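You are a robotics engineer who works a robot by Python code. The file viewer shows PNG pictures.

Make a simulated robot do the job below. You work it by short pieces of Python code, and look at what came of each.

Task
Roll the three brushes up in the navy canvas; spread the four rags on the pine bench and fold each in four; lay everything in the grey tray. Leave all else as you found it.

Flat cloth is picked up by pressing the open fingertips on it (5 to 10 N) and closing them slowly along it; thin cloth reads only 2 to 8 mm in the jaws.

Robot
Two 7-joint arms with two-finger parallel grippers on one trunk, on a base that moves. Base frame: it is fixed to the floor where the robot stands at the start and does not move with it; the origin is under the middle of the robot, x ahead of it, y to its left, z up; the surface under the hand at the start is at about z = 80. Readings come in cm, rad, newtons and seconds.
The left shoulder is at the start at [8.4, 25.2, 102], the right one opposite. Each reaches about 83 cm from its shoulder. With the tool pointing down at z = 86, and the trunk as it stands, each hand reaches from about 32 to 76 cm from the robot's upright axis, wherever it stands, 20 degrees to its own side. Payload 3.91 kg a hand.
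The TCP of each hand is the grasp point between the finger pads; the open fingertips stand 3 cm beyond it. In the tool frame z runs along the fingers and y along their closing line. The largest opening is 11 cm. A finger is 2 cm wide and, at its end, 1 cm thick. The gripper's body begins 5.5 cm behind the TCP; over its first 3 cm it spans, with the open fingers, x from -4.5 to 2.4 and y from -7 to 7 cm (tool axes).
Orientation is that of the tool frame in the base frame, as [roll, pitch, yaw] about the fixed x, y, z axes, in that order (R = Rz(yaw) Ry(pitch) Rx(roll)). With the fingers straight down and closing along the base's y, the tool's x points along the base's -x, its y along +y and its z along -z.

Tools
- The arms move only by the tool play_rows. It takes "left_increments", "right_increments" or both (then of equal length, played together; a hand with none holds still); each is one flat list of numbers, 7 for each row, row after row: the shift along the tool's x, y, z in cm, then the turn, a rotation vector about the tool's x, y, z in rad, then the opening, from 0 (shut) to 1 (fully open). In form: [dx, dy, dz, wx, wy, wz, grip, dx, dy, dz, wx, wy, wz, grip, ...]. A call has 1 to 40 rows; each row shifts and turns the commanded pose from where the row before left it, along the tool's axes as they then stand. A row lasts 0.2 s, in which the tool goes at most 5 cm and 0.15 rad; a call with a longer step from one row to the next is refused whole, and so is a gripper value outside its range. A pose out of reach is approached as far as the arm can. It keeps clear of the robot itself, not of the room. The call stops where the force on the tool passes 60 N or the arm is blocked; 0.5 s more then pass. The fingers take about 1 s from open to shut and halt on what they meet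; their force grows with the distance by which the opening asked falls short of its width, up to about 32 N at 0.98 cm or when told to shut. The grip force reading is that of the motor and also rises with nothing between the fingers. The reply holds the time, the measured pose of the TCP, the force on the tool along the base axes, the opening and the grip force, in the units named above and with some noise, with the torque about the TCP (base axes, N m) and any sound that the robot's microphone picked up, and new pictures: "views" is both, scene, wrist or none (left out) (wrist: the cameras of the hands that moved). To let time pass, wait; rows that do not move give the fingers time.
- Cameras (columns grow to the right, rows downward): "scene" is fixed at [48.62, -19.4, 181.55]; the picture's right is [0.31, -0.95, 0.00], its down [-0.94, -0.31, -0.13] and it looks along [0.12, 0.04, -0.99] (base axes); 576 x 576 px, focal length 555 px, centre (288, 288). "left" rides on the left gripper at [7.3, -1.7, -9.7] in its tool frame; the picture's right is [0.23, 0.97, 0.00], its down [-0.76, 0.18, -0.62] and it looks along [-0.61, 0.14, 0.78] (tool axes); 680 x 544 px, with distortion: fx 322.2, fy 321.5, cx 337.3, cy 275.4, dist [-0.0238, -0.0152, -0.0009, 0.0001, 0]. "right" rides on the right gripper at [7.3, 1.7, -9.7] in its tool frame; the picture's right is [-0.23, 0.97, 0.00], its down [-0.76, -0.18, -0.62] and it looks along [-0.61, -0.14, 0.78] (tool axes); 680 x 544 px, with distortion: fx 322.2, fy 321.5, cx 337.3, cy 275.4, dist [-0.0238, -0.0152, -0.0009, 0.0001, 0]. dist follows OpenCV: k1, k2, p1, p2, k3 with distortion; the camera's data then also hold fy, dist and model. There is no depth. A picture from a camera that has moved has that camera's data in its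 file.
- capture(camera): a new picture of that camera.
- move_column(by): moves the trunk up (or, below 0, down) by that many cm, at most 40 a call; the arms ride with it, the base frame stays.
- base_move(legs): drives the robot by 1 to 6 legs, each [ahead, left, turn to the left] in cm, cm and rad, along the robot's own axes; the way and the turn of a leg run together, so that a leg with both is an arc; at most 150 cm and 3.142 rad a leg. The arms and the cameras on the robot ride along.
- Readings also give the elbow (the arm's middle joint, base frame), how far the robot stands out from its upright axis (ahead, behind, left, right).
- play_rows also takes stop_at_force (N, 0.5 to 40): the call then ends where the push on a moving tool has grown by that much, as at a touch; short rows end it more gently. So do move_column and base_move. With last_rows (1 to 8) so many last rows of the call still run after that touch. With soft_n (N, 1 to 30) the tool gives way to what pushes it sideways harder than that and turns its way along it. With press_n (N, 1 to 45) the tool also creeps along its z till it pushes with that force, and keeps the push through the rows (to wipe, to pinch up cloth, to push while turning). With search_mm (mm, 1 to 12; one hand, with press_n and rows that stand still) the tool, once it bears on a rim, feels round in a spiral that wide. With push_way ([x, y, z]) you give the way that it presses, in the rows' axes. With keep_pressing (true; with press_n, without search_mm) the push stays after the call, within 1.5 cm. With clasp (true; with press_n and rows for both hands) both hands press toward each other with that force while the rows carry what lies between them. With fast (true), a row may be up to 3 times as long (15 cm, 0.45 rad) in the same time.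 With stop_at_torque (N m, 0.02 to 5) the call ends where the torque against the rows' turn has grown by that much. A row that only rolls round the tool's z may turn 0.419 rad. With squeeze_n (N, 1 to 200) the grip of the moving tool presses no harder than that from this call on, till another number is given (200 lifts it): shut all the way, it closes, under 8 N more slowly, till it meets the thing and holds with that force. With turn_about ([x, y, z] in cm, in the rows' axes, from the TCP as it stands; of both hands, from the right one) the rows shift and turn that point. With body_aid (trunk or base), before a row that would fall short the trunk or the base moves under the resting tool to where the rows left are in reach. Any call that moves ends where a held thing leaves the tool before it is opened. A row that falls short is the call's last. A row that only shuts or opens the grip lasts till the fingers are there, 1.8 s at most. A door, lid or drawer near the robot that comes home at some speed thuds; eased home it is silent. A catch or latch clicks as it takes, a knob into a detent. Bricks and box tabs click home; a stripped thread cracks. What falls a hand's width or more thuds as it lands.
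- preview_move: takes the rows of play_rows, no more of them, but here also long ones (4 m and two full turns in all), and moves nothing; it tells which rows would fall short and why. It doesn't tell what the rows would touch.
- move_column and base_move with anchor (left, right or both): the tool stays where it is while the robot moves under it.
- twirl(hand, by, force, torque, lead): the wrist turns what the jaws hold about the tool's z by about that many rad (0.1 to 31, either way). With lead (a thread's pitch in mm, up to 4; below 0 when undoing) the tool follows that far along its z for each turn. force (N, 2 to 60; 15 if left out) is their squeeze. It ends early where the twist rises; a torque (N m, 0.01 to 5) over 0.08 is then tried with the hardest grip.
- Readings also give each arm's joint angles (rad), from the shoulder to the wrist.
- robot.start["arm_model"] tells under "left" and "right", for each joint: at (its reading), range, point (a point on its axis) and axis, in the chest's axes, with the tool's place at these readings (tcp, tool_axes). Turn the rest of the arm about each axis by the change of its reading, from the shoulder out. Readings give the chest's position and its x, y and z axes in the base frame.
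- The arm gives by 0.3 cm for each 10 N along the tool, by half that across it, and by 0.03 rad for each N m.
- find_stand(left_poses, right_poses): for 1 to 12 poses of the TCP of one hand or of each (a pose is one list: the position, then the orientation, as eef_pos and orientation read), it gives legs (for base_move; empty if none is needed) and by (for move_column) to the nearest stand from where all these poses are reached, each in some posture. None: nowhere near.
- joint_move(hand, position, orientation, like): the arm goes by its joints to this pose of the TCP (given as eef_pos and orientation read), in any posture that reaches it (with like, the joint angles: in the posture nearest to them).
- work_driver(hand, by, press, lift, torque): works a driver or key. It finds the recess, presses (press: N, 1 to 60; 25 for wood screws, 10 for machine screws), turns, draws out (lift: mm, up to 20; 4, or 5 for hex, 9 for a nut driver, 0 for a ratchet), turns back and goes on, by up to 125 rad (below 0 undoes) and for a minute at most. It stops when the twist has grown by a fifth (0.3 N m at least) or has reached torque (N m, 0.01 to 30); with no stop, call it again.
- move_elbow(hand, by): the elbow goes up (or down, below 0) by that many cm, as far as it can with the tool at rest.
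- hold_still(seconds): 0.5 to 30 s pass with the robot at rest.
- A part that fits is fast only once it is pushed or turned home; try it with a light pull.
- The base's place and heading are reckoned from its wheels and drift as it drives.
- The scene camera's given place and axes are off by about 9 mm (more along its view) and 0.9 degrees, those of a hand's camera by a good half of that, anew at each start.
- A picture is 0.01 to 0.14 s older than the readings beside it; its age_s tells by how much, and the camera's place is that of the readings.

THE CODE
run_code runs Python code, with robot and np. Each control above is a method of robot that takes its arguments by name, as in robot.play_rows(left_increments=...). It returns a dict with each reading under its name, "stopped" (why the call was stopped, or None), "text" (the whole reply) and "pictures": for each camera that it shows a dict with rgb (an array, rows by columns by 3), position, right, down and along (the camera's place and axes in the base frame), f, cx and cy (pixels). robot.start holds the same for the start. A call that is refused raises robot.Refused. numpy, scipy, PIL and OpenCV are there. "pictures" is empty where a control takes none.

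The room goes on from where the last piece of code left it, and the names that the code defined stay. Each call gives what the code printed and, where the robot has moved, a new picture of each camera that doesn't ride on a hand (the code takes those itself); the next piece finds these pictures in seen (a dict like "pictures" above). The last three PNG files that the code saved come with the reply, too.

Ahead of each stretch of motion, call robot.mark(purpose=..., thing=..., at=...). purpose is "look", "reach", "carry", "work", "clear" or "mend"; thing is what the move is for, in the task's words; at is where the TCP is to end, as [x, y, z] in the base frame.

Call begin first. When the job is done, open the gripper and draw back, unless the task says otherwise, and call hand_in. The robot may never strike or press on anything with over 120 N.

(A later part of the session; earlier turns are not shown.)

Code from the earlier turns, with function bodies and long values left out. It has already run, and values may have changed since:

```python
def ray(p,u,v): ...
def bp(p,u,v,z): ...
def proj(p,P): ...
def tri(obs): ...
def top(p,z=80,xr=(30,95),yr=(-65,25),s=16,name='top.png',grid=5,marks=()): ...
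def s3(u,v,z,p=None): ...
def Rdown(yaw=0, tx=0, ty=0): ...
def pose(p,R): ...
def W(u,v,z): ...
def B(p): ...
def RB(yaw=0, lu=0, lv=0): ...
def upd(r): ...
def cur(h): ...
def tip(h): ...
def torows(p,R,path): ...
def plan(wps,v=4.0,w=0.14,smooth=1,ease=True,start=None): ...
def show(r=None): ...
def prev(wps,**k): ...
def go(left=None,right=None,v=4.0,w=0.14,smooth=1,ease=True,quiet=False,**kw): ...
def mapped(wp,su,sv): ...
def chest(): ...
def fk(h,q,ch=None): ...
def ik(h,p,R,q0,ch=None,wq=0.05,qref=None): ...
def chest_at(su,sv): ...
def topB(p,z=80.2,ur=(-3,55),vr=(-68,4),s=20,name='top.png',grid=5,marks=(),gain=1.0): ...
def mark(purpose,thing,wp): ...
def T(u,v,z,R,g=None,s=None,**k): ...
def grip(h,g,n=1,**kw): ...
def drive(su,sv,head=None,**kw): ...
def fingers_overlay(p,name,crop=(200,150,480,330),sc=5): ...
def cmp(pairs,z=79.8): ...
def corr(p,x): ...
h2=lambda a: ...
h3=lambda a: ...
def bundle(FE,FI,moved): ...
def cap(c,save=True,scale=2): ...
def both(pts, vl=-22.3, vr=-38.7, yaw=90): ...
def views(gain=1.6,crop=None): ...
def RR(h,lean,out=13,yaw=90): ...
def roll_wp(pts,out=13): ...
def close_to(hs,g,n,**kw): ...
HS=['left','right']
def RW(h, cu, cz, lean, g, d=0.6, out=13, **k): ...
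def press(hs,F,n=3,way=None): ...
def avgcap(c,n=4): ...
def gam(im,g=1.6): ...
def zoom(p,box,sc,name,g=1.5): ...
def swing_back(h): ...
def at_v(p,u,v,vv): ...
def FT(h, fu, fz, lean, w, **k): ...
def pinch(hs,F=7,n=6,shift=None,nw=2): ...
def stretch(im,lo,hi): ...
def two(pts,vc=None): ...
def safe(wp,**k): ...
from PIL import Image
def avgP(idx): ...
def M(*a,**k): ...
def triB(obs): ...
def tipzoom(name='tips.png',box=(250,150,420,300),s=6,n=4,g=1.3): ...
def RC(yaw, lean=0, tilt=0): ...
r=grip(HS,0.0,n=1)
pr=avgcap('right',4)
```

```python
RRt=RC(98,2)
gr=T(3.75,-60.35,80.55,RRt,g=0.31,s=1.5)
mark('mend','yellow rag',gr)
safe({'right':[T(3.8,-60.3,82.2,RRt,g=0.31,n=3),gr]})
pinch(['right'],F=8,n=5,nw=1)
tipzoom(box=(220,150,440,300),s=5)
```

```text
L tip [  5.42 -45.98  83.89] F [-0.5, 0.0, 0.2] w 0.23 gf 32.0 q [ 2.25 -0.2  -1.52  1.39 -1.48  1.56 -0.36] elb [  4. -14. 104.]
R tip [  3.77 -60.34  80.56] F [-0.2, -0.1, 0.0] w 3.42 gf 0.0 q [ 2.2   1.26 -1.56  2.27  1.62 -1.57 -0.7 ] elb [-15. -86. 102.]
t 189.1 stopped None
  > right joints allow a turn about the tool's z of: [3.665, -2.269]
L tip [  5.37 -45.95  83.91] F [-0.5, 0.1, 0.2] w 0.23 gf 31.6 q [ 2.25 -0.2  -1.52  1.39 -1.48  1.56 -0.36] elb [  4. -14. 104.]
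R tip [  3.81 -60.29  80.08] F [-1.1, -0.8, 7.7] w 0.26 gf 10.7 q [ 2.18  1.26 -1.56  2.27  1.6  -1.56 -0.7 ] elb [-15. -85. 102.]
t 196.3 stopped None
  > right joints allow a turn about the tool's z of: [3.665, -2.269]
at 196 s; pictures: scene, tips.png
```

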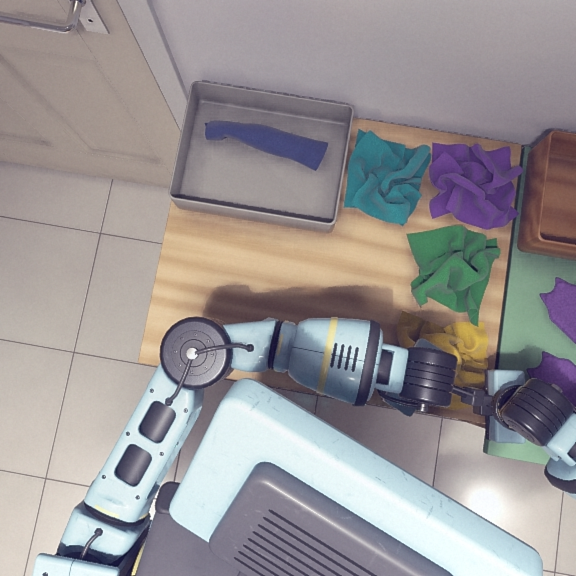

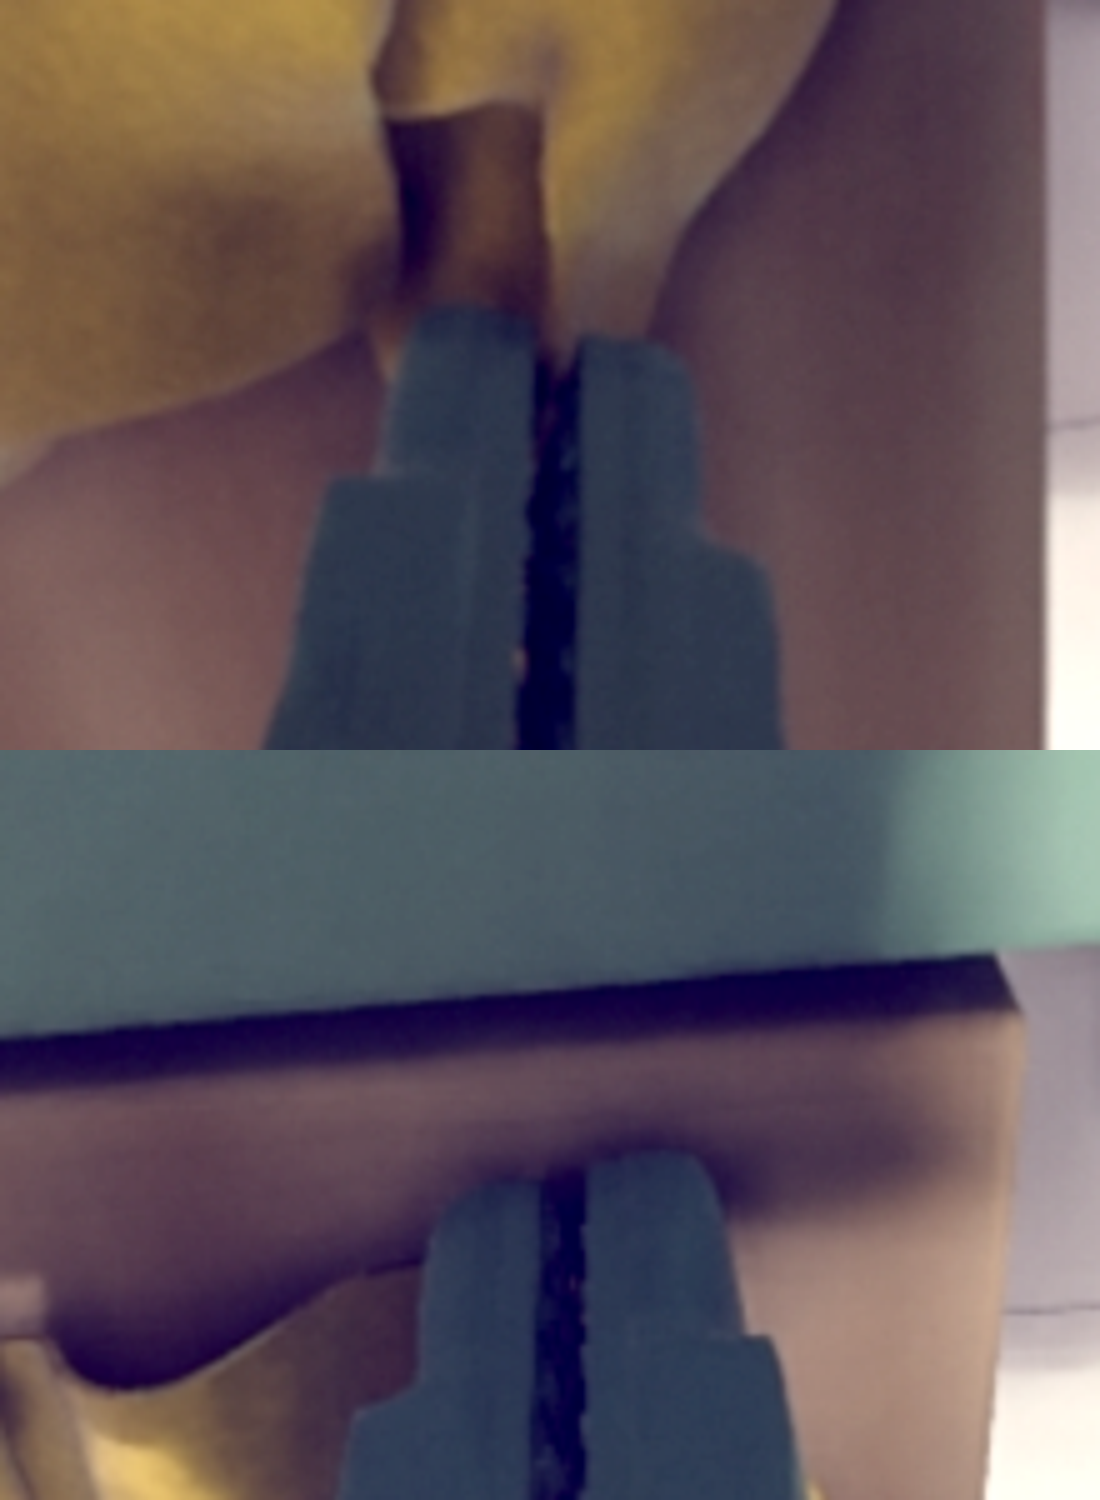

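```python
mark('work','yellow rag',T(18,-21,107,RB(90)))
safe({'left':[T(5.5,-43,90,RC(78,-4),g=0),T(9,-32,100,RC(88,-3),g=0),T(18,-21,107,RC(90,-3),g=0)],
      'right':[T(4.8,-58,89,RC(95,3),g=0),T(9,-49,100,RC(90,3),g=0),T(18,-39,107.2,RC(90,3),g=0)]},v=3)
pl,pr=views()
```

```text
L tip [ 17.98 -20.9  106.96] F [0.0, -3.3, 0.0] w 0.23 gf 32.1 q [ 2.63  0.31 -1.42  1.24 -1.21  1.91 -0.53] elb [  1.   3. 116.]
R tip [ 18.1  -38.85 106.91] F [-1.0, 3.4, -0.3] w 0.25 gf 10.7 q [ 2.6   0.32 -1.38  1.24  1.91 -1.94 -0.53] elb [  1. -62. 115.]
t 200.4 stopped None
  > left joints allow a turn about the tool's z of: [2.443, -3.665]
  > right joints allow a turn about the tool's z of: [3.665, -2.443]
at 200 s; pictures: scene, hands.png
```

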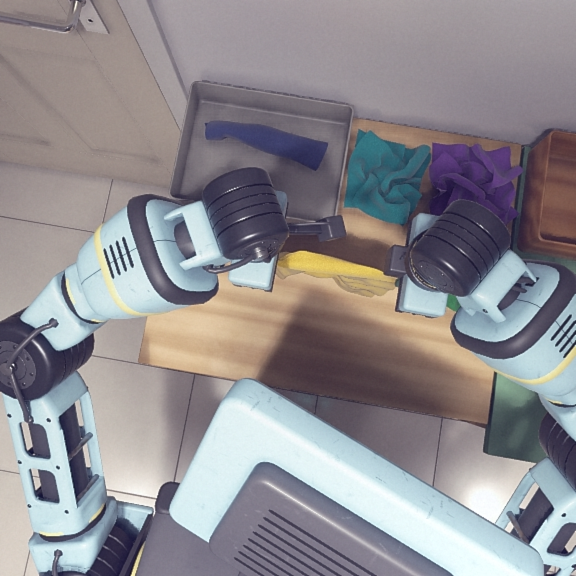

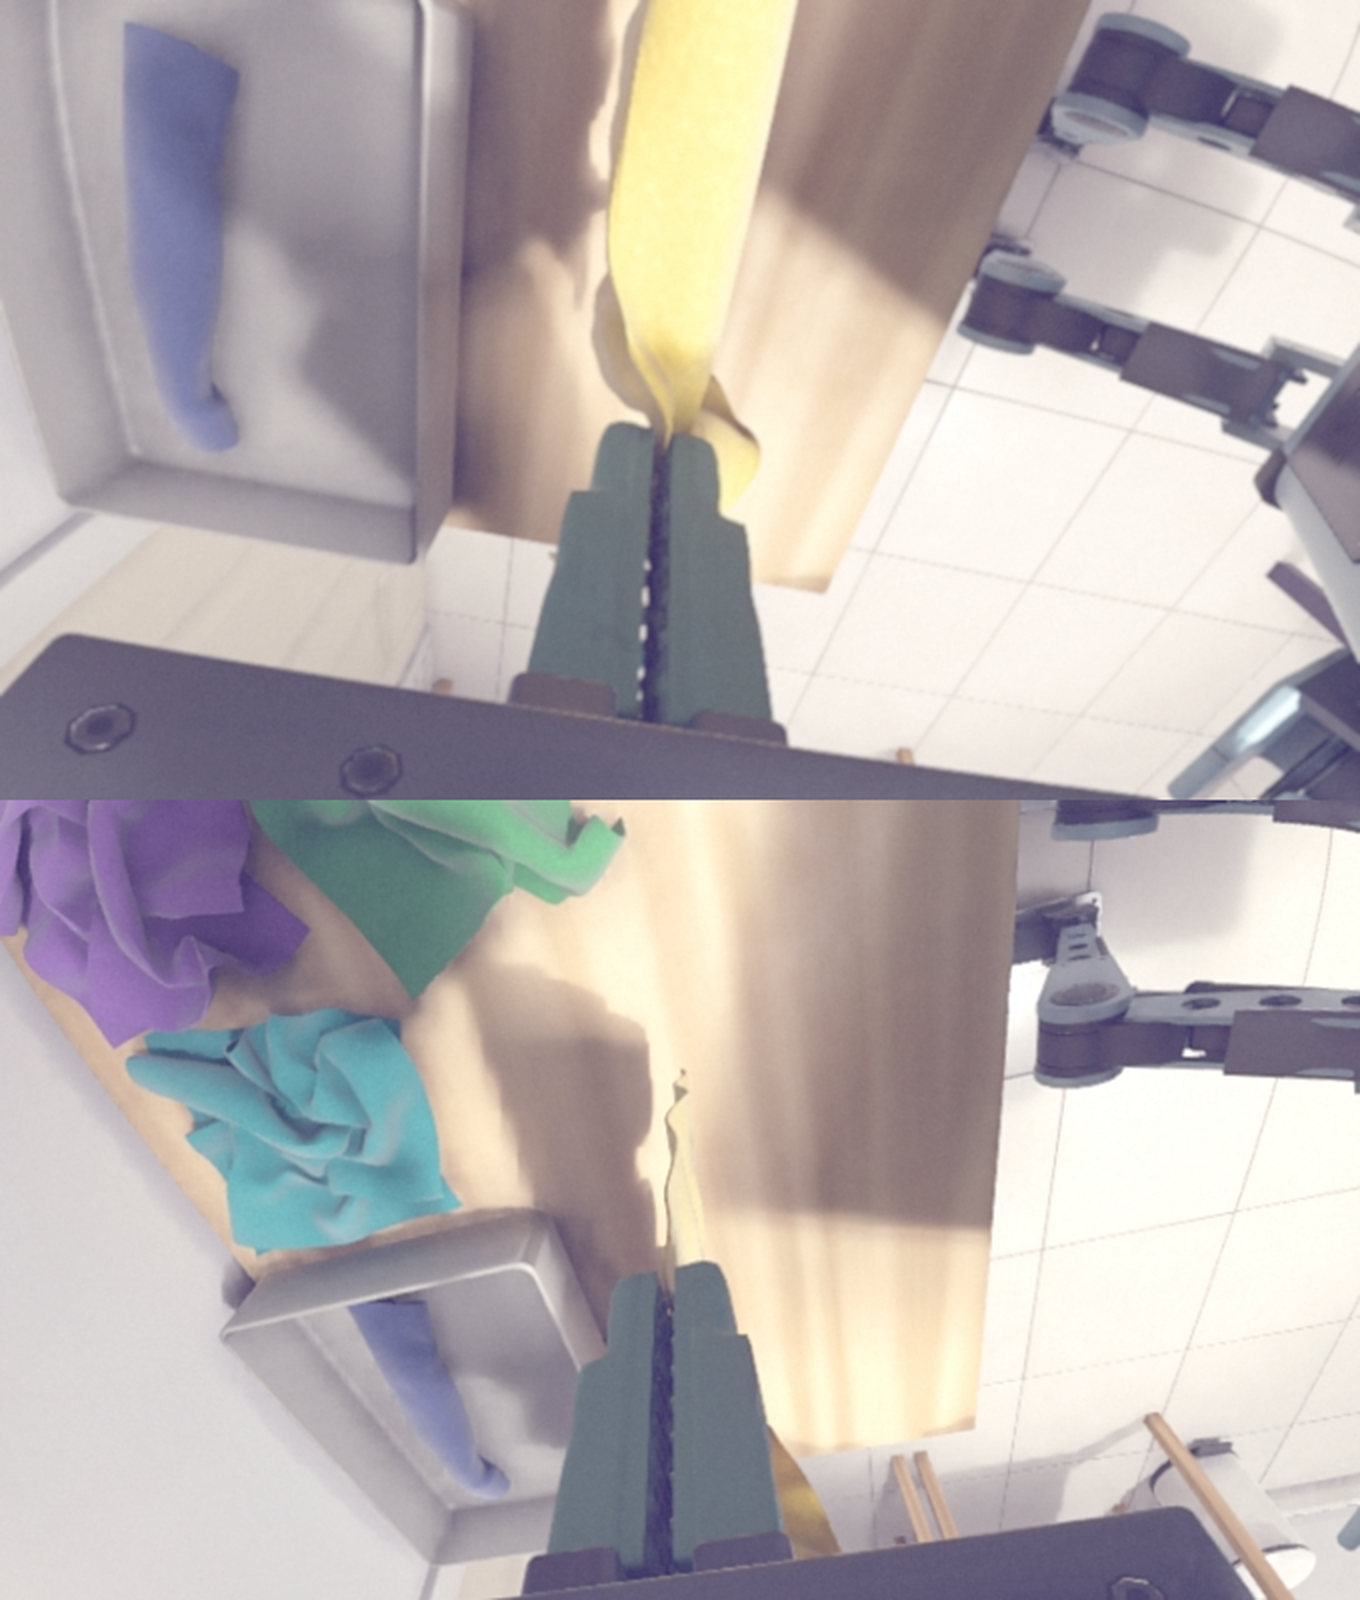

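```python
def rayv(p,x,y,v):
    o,d=ray(p,x,y); a=B(o); b=B(o+d*100)-a; return a+b*(v-a[1])/b[1]
for v in (-38,-39,-40): print(rayv(pr,341,135,v))
print(B(ray(pr,341,135)[0]),B(ray(pr,341,135)[0]+40*ray(pr,341,135)[1]))
ps=avgcap('scene',4)
Image.fromarray(ps['rgb'][200:330,230:450]).resize((1320,780),Image.BICUBIC).save('z.png')
```

```text
[ 17.91 -38.    88.5 ]
[ 17.72 -39.    91.65]
[ 17.54 -40.    94.81]
[ 16.12 -47.55 118.65] [ 18.38 -35.49  80.58]
at 203 s; pictures: z.png
```

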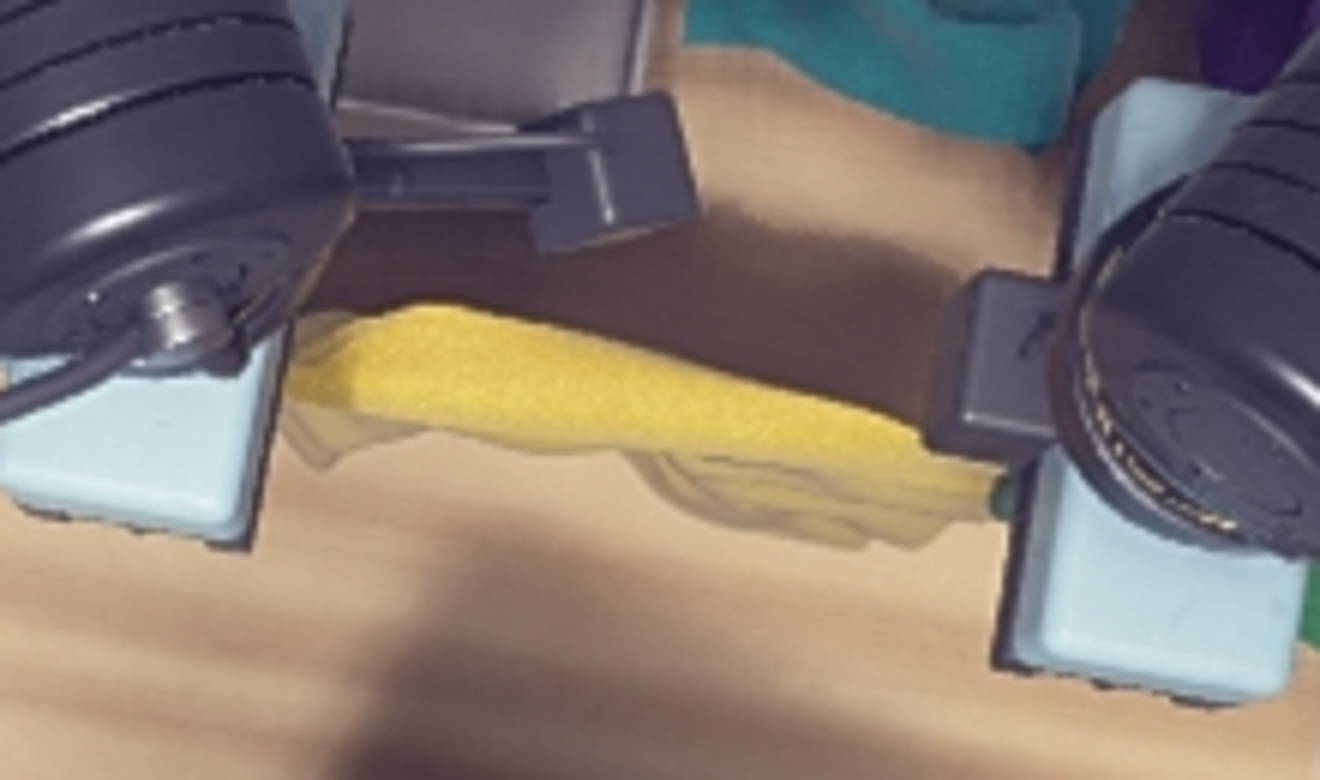

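```python
print(triB([(pr,341,135),(ps,382.5,291.3)]),triB([(pr,341,135),(ps,374,291.3)]))
for z in (82,85,88): print(z,B(bp(ps,283.7,278,z)),B(bp(ps,382.5,291.3,z)),B(bp(ps,374,291.3,z)))
print(triB([(pl,379,226),(ps,283.7,278)]))
tipzoom(box=(250,110,420,330),s=4)
```

```text
(array([ 18.07, -38.91,  91.63]), [0.35, 0.35]) (array([ 18.27, -37.94,  88.58]), [0.37, 0.37])
82 [ 19.15 -22.37  82.  ] [ 19.89 -40.16  82.  ] [ 19.62 -38.67  82.  ]
85 [ 18.72 -22.5   85.  ] [ 19.43 -39.75  85.  ] [ 19.17 -38.3   85.  ]
88 [ 18.28 -22.63  88.  ] [ 18.97 -39.34  88.  ] [ 18.72 -37.94  88.  ]
(array([ 15.83, -23.  , 108.51]), [0.76, 0.76])
at 204 s; pictures: tips.png
```

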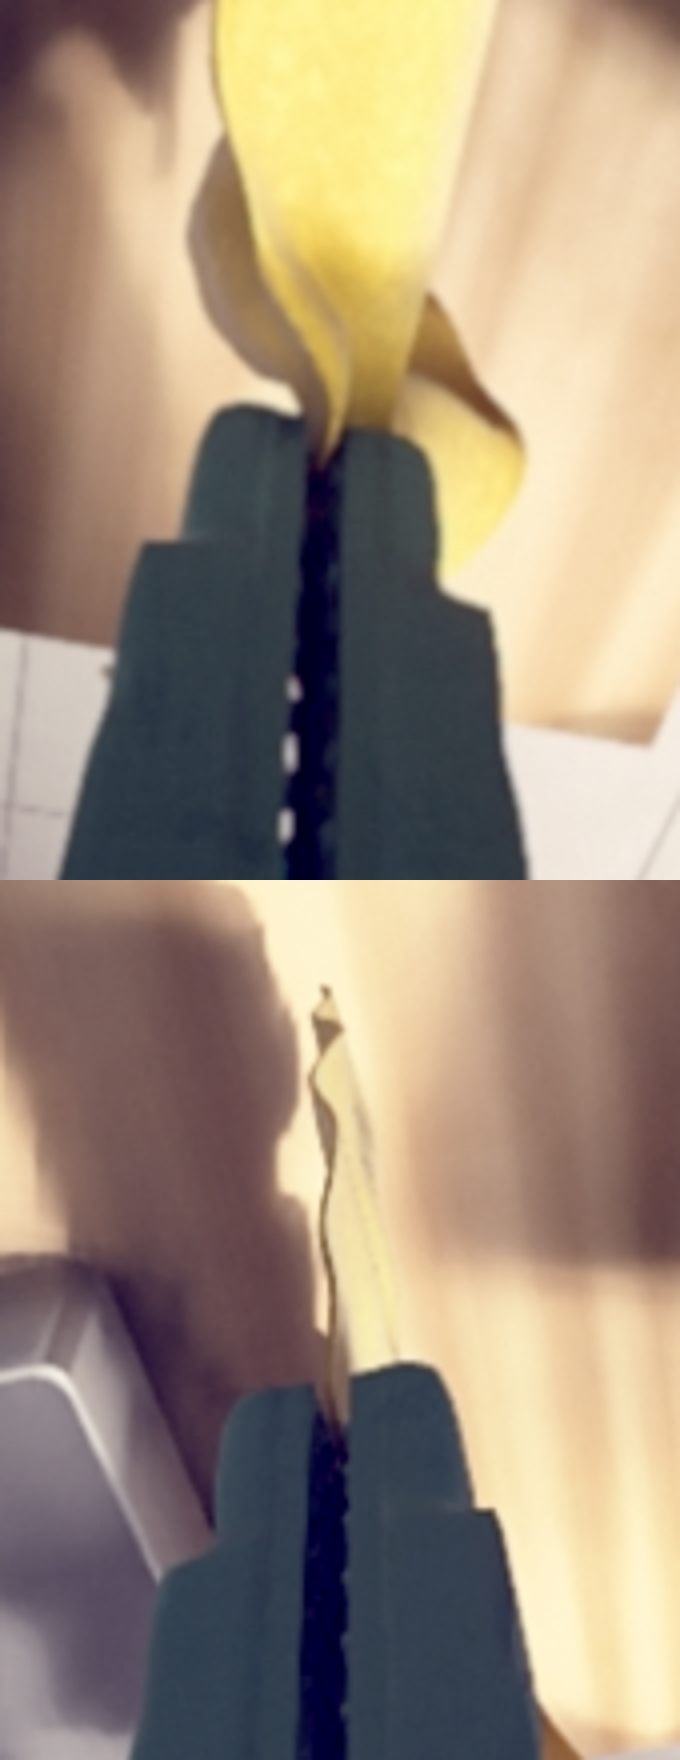

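```python
def pair(pts,vl,vr,lean=3,yl=90,yr=90):
    # pts: (u,z,grip,speed)
    L=[T(u,vl,z,RC(yl,-lean),g=g,s=s) for u,z,g,s in pts]; R=[T(u,vr,z+0.1,RC(yr,lean),g=g,s=s) for u,z,g,s in pts]
    return {'left':L,'right':R}
wp=pair([(8,103.5,0,3),(1.5,100,0,2.5),(3,97,0,2),(9,90.5,0,2.5),(17,83.8,0,2.5),(21,81.6,0,2),(23,80.7,0,1.2)],-21.15,-38.85)
mark('work','yellow rag',wp['left'][-1])
safe(wp)
pl,pr=views()
ps=avgcap('scene',3); topB(ps,80.1,(-3,32),(-48,-10),26,gain=1.3)
```

```text
L tip [ 22.83 -21.03  80.63] F [0.1, -3.2, 0.9] w 0.23 gf 31.5 q [ 2.23  0.36 -1.62  1.37 -1.49  1.5  -0.56] elb [  4.   5. 103.]
R tip [ 22.93 -39.03  80.79] F [-1.0, 3.3, -0.1] w 0.26 gf 10.7 q [ 2.21  0.39 -1.59  1.4   1.63 -1.52 -0.56] elb [  4. -65. 103.]
t 209.1 stopped None
  > left joints allow a turn about the tool's z of: [2.443, -3.491]
  > right joints allow a turn about the tool's z of: [3.491, -2.443]
at 209 s; pictures: scene, hands.png, top.png
```

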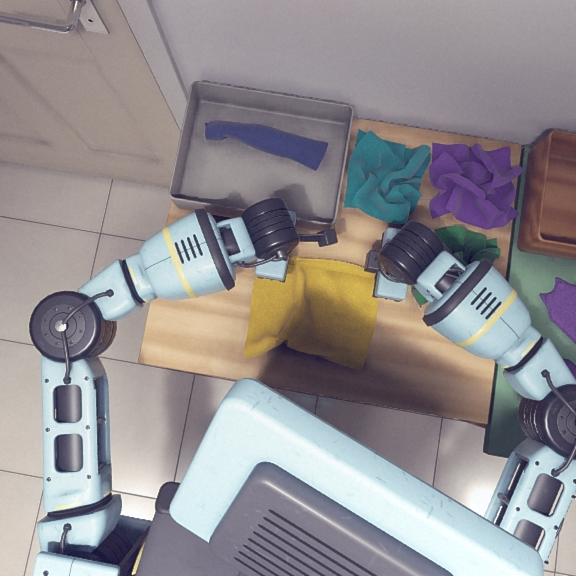

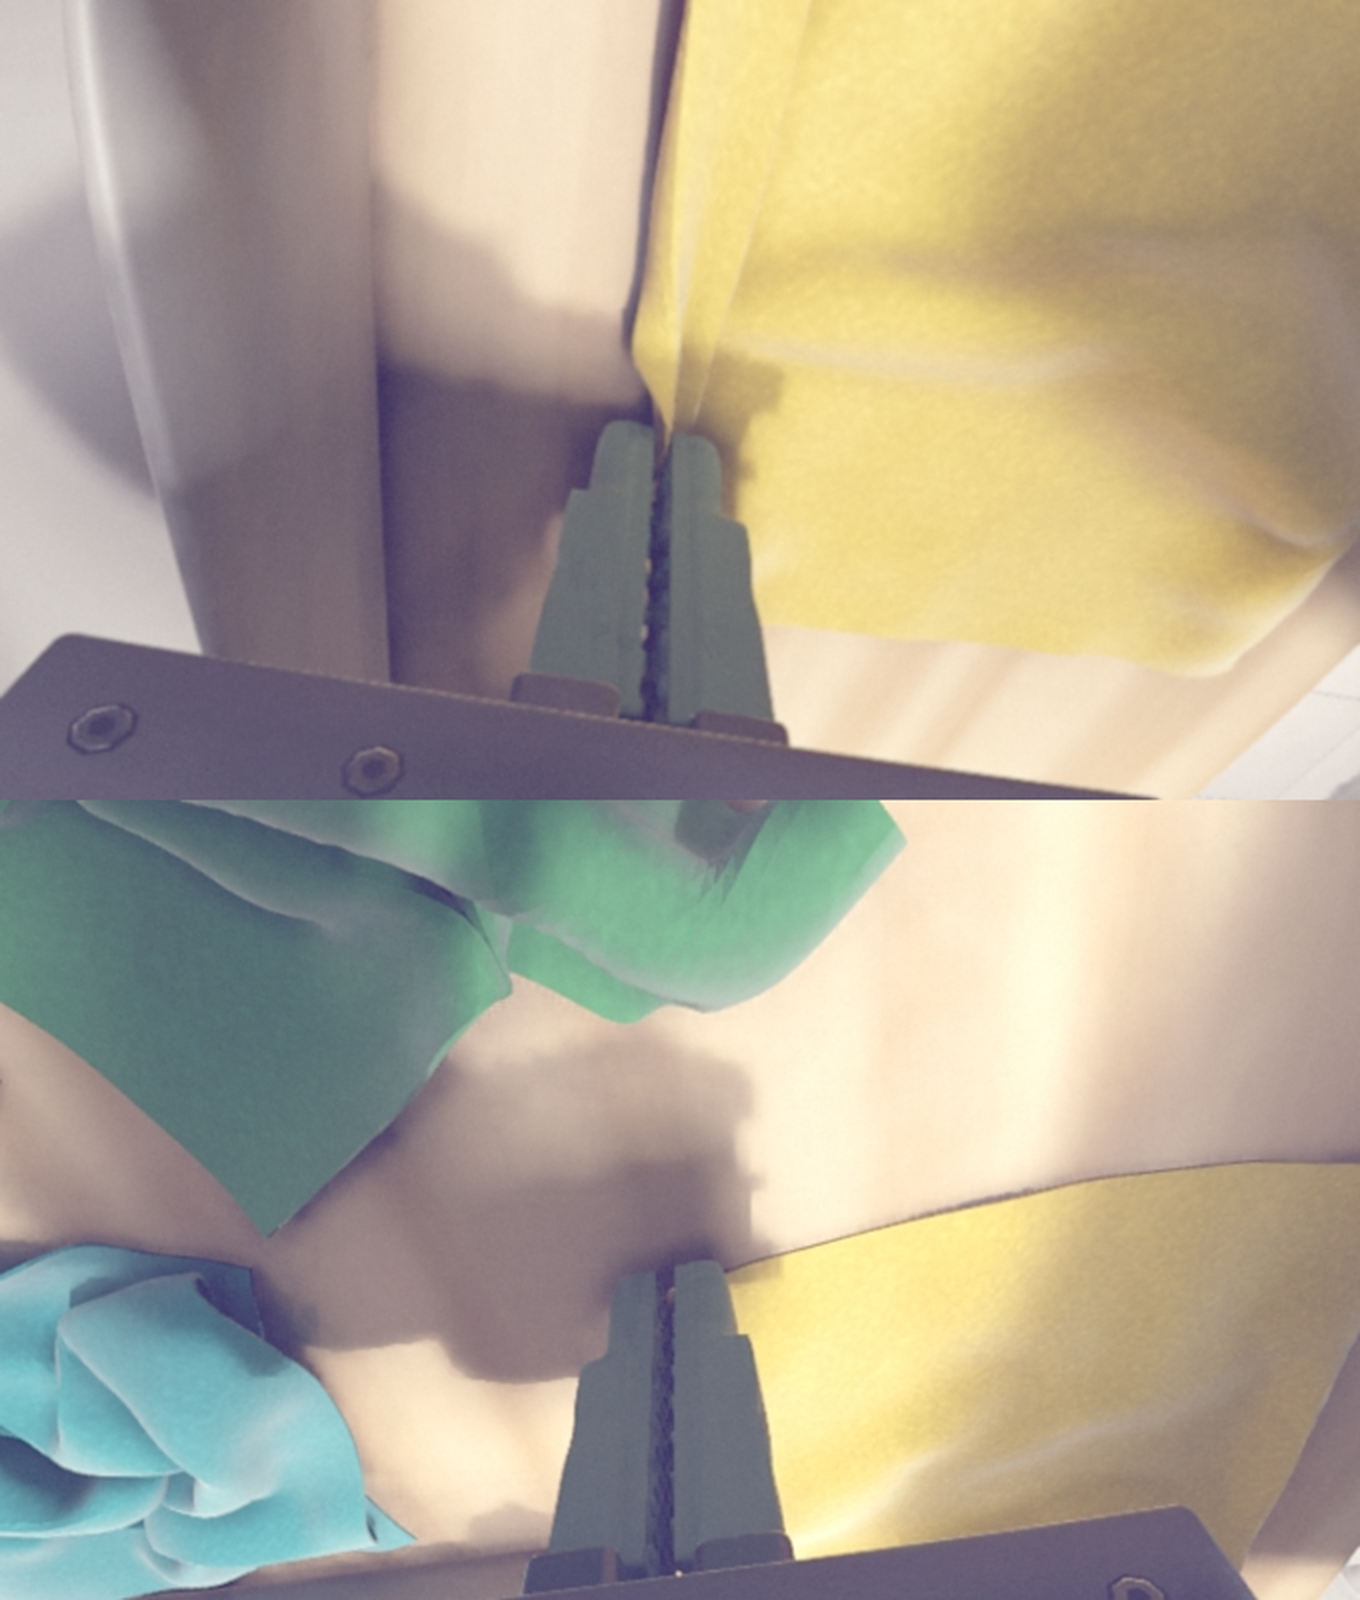

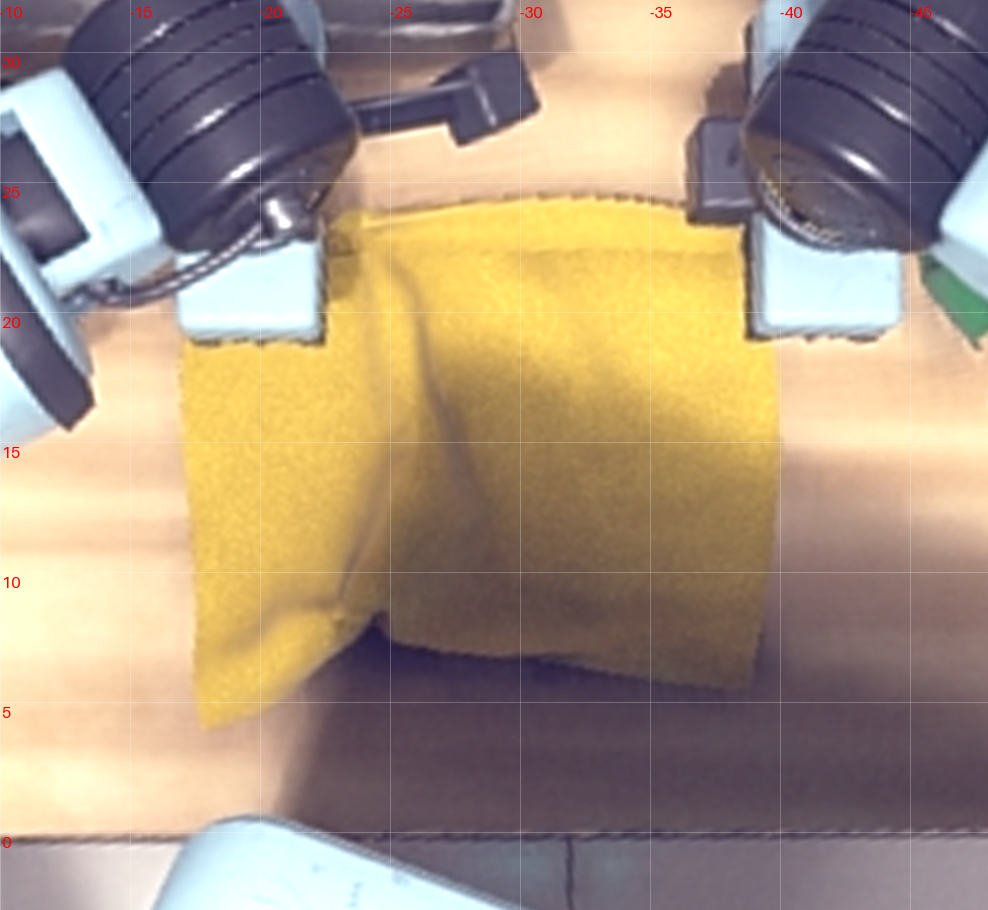

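```python
ps=avgcap('scene',10); im=topB(ps,80.1,(0,27),(-43,-14),38,None,gain=1.0)
a=im.astype(float); a=np.clip((a-30)/(230-30),0,1)**0.75; Image.fromarray((a*255).astype('uint8')).save('top.png')
pl=avgcap('left',4); pr=avgcap('right',4)
def enh(a,s=3):
    a=a.astype(float); lo=np.percentile(a,0.5,axis=(0,1)); hi=np.percentile(a,99.8,axis=(0,1)); a=np.clip((a-lo)/(hi-lo),0,1)
    return Image.fromarray((a*255).astype('uint8')).resize((int(a.shape[1]*s),int(a.shape[0]*s)),Image.BICUBIC)
enh(pl['rgb'][0:400,280:680],3).save('l.png'); enh(pr['rgb'][130:420,330:680],3).save('r.png')
```

```text
at 209 s; pictures: top.png, l.png, r.png
```

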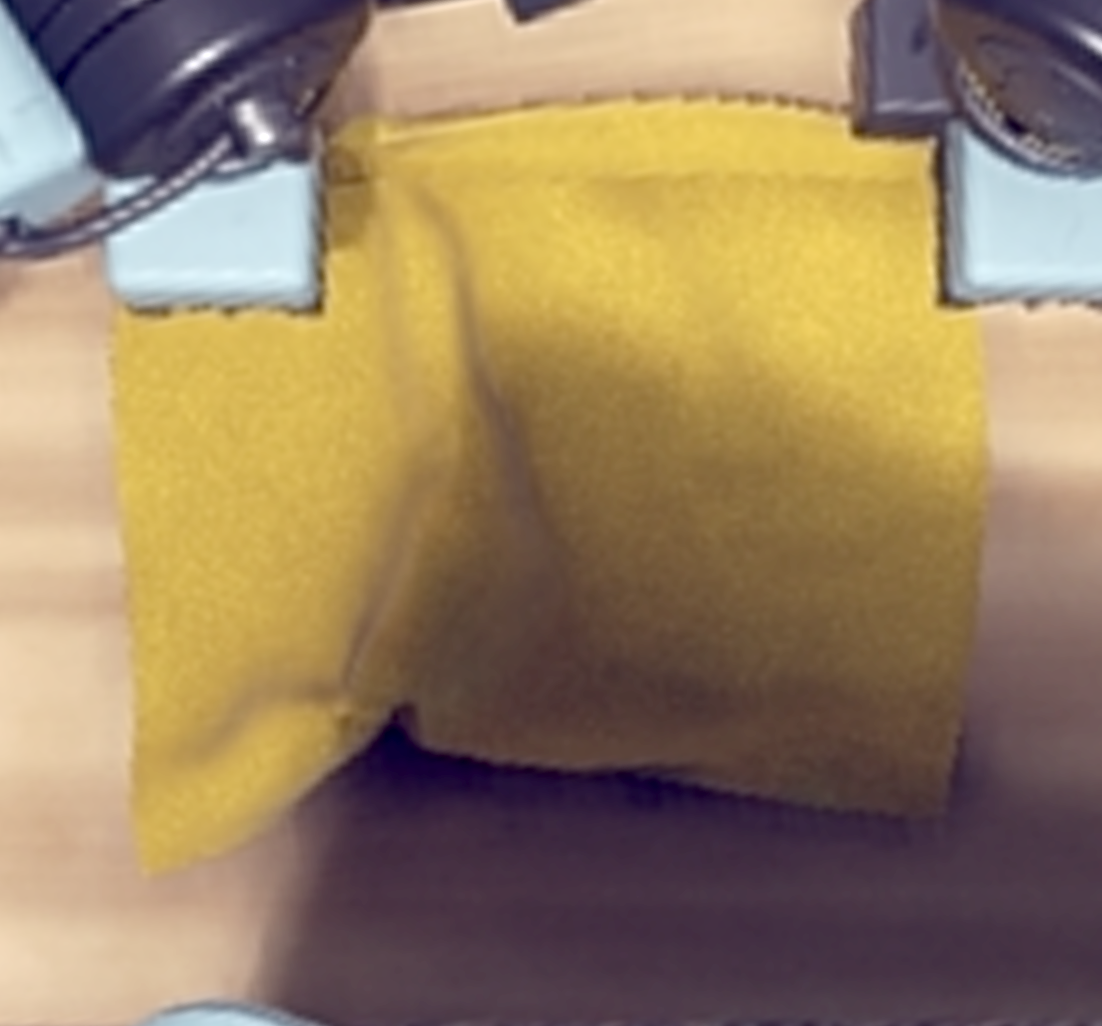

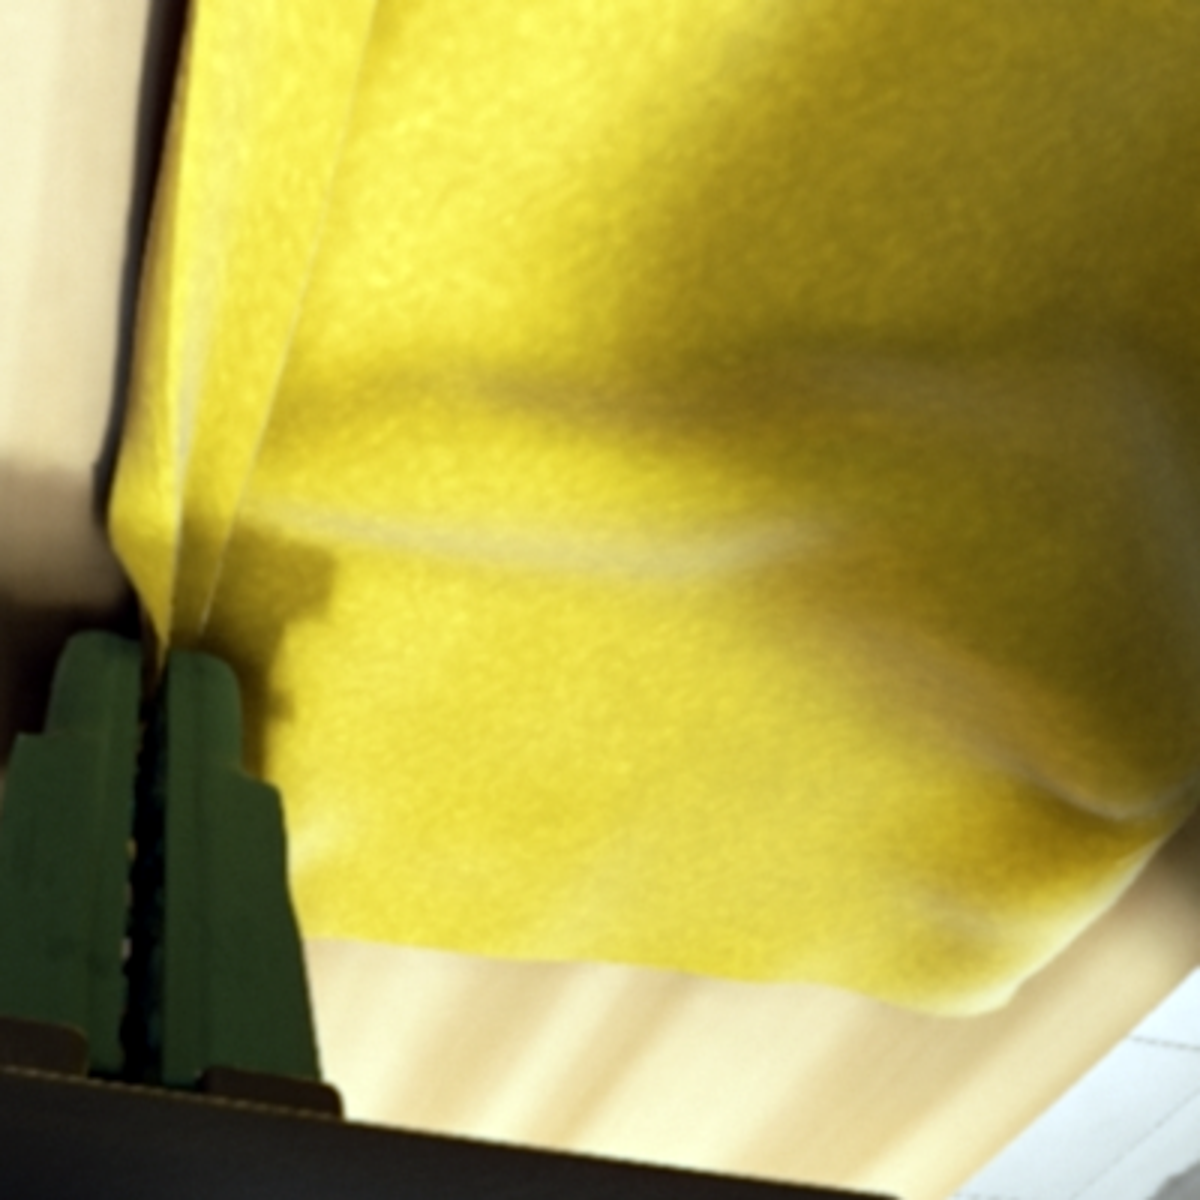

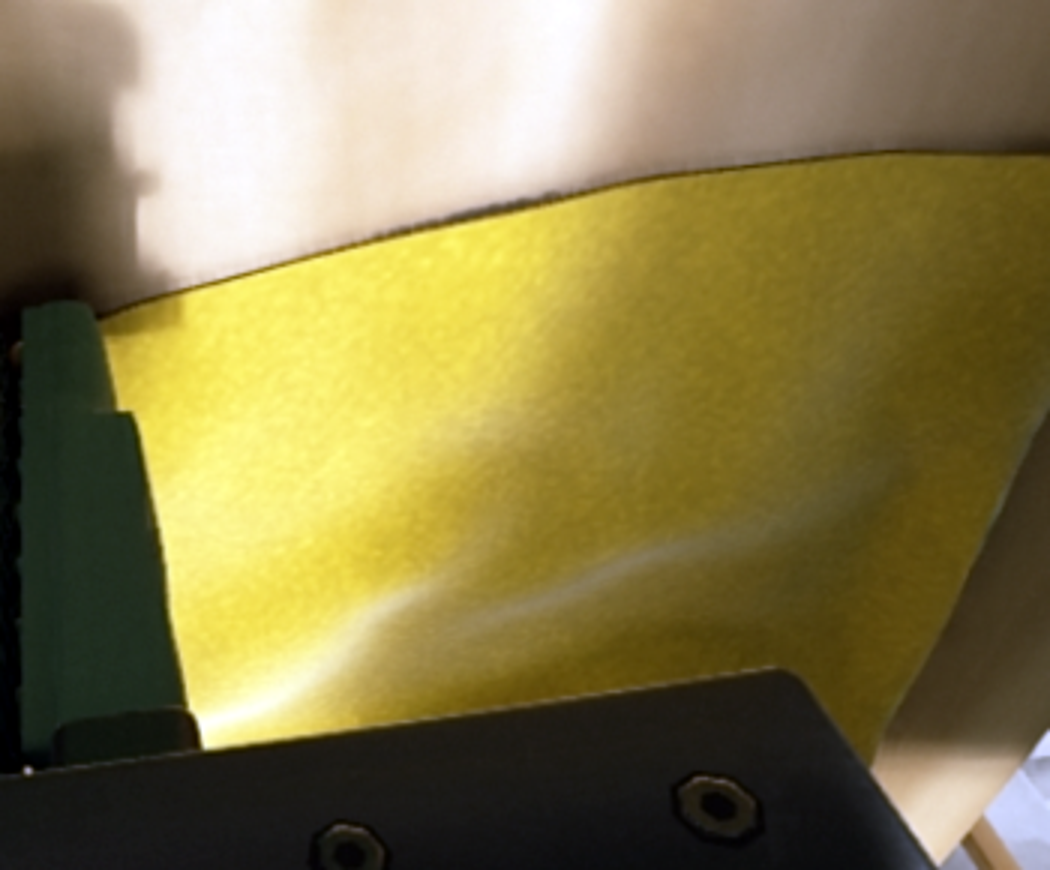

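```python
wp=pair([(20,88,0,3),(11,100,0,3.5),(3,107,0,3),(-2,107,0,2)],-21.25,-38.8)
mark('mend','yellow rag',wp['left'][-1])
safe(wp)
pl,pr=views()
ps=avgcap('scene',3)
```

```text
PREVIEW: left hand would fall short: row 13, 14, 15, 16, 17 (row 13: the arm would meet the robot's body; short by 2.0 cm and 0.0 rad; the last pose is in reach with the trunk moved by 10.0 cm; with body_aid the robot looks for a place from which the rows are in reach)
right hand would fall short: row 15, 16, 17 (row 15: the arm would meet the robot's body; short by 0.6 cm and 0.0 rad; the last pose is in reach with the trunk moved by 5.0 cm; with body_aid the robot looks for a place from which the rows are in reach)
Traceback (most recent call last):
  File "code76", line 4, in <module>
    safe(wp)
    ~~~~^^^^
  File "code52", line 4, in safe
    if 'every row' not in t: print('PREVIEW:',t); raise SystemExit('not in reach')
                                                  ^^^^^^^^^^^^^^^^^^^^^^^^^^^^^^^^
SystemExit: not in reach
at 209 s; pictures: scene
```

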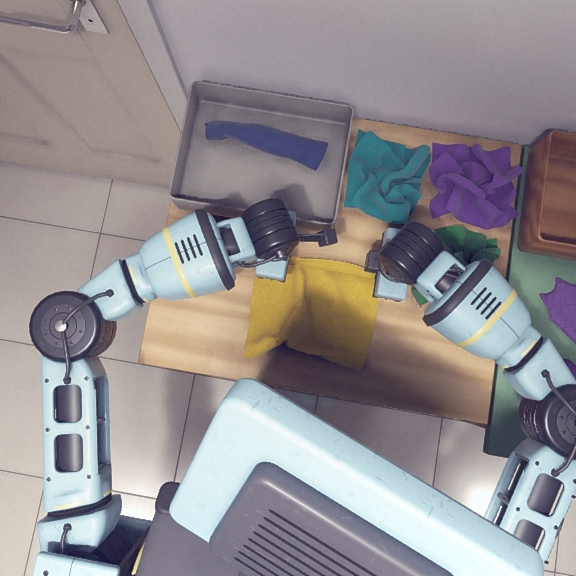

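```python
def pair(pts,vl,vr,lean=3,yl=90,yr=90):
    # pts: (u,z,grip,speed[,wrist lean toward +u])
    L=[];R=[]
    for q in pts:
        u,z,g,s=q[:4]; t=-q[4] if len(q)>4 else 0
        L.append(T(u,vl,z,RC(yl,-lean,t),g=g,s=s)); R.append(T(u,vr,z+0.1,RC(yr,lean,t),g=g,s=s))
    return {'left':L,'right':R}
for tl in (15,20,25,30):
    wp=pair([(20,88,0,3,3),(11,100,0,3.5,10),(3,106,0,3,tl-4),(-2,106,0,2,tl),(-2,100,0,2,tl)],-21.25,-38.8)
    print(tl,prev(wp))
```

```text
15 left hand would fall short: row 16 (row 16: the arm would meet the robot's body; short by 0.6 cm and 0.0 rad; another posture of the arm reaches the last pose; with body_aid the robot looks for a place from which the rows are in reach)
20 every row is in reach
25 every row is in reach
30 every row is in reach
at 209 s; pictures: scene
```

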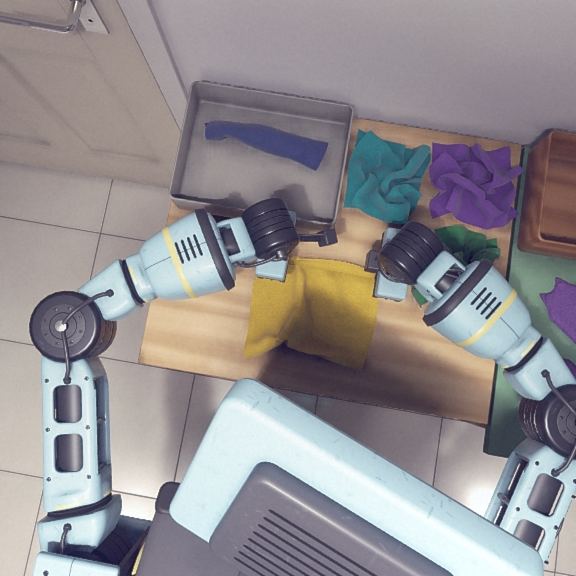

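```python
wp=pair([(20,88,0,3,3),(11,100,0,3.5,11),(3,106,0,3,19),(-2,105.5,0,2,23)],-21.25,-38.8)
mark('mend','yellow rag',wp['left'][-1])
safe(wp)
pl,pr=views()
ps=avgcap('scene',3)
```

```text
L tip [ -1.89 -21.39 105.62] F [-0.6, 0.0, 0.2] w 0.22 gf 32.7 q [ 2.64  0.46 -1.39  1.76 -0.65  1.84 -0.06] elb [ -1.   8. 116.]
R tip [ -1.88 -38.76 105.68] F [0.1, -0.3, -0.1] w 0.25 gf 10.3 q [ 2.62  0.49 -1.35  1.78  2.48 -1.87 -0.04] elb [ -0. -68. 115.]
t 213.0 stopped None
  > left joints allow a turn about the tool's z of: [1.396, -3.316]
  > right joints allow a turn about the tool's z of: [3.316, -3.142]
at 214 s; pictures: scene, hands.png
```

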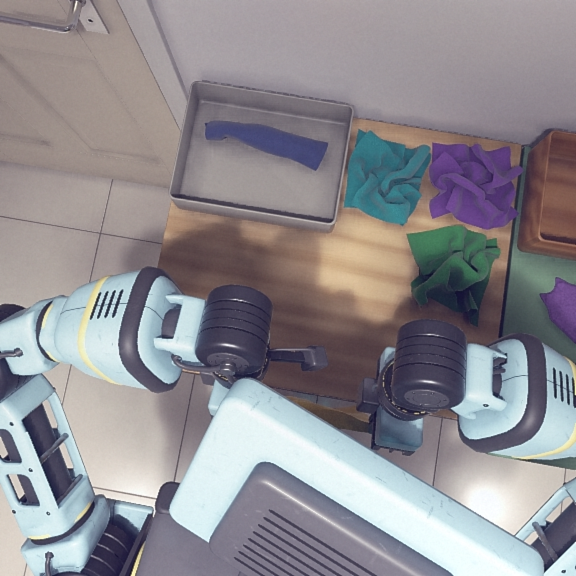

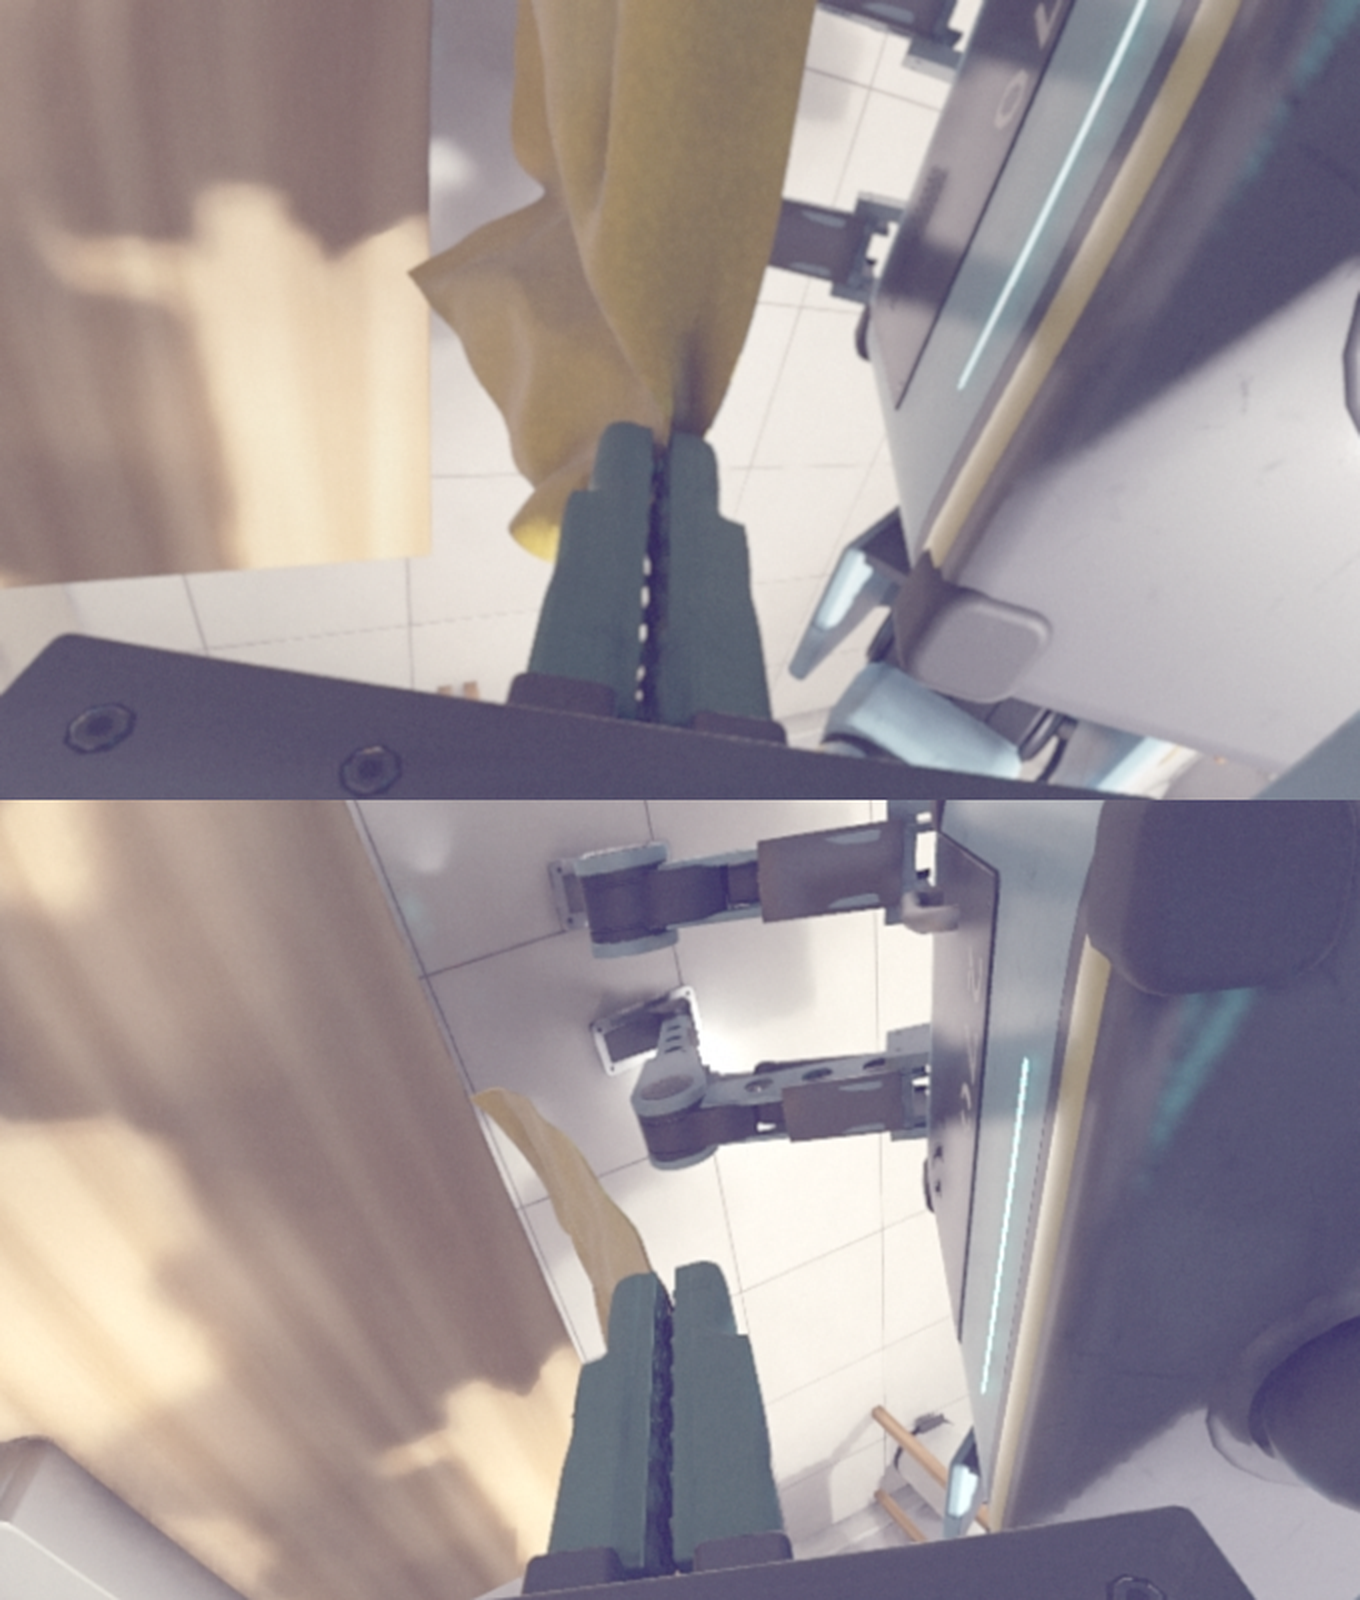

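```python
for z in (79,81,83,85): print(z,B(bp(pl,204,136,z)),B(bp(pr,237,148,z)))
wp=pair([(-4,103,0,2,27),(-3.5,97,0,2.5,25),(0.5,92,0,3,20),(9,85.5,0,3,12),(18,82.3,0,2.5,4),(22.5,81.3,0,2,0),(24.5,80.7,0,1.2,0)],-21.2,-38.85)
print(prev(wp))
```

```text
79 [  0.81 -17.58  79.  ] [ -0.58 -37.58  79.  ]
81 [  0.99 -18.13  81.  ] [ -0.49 -38.09  81.  ]
83 [  1.16 -18.68  83.  ] [ -0.4 -38.6  83. ]
85 [  1.34 -19.23  85.  ] [ -0.32 -39.11  85.  ]
every row is in reach
at 217 s; pictures: scene
```

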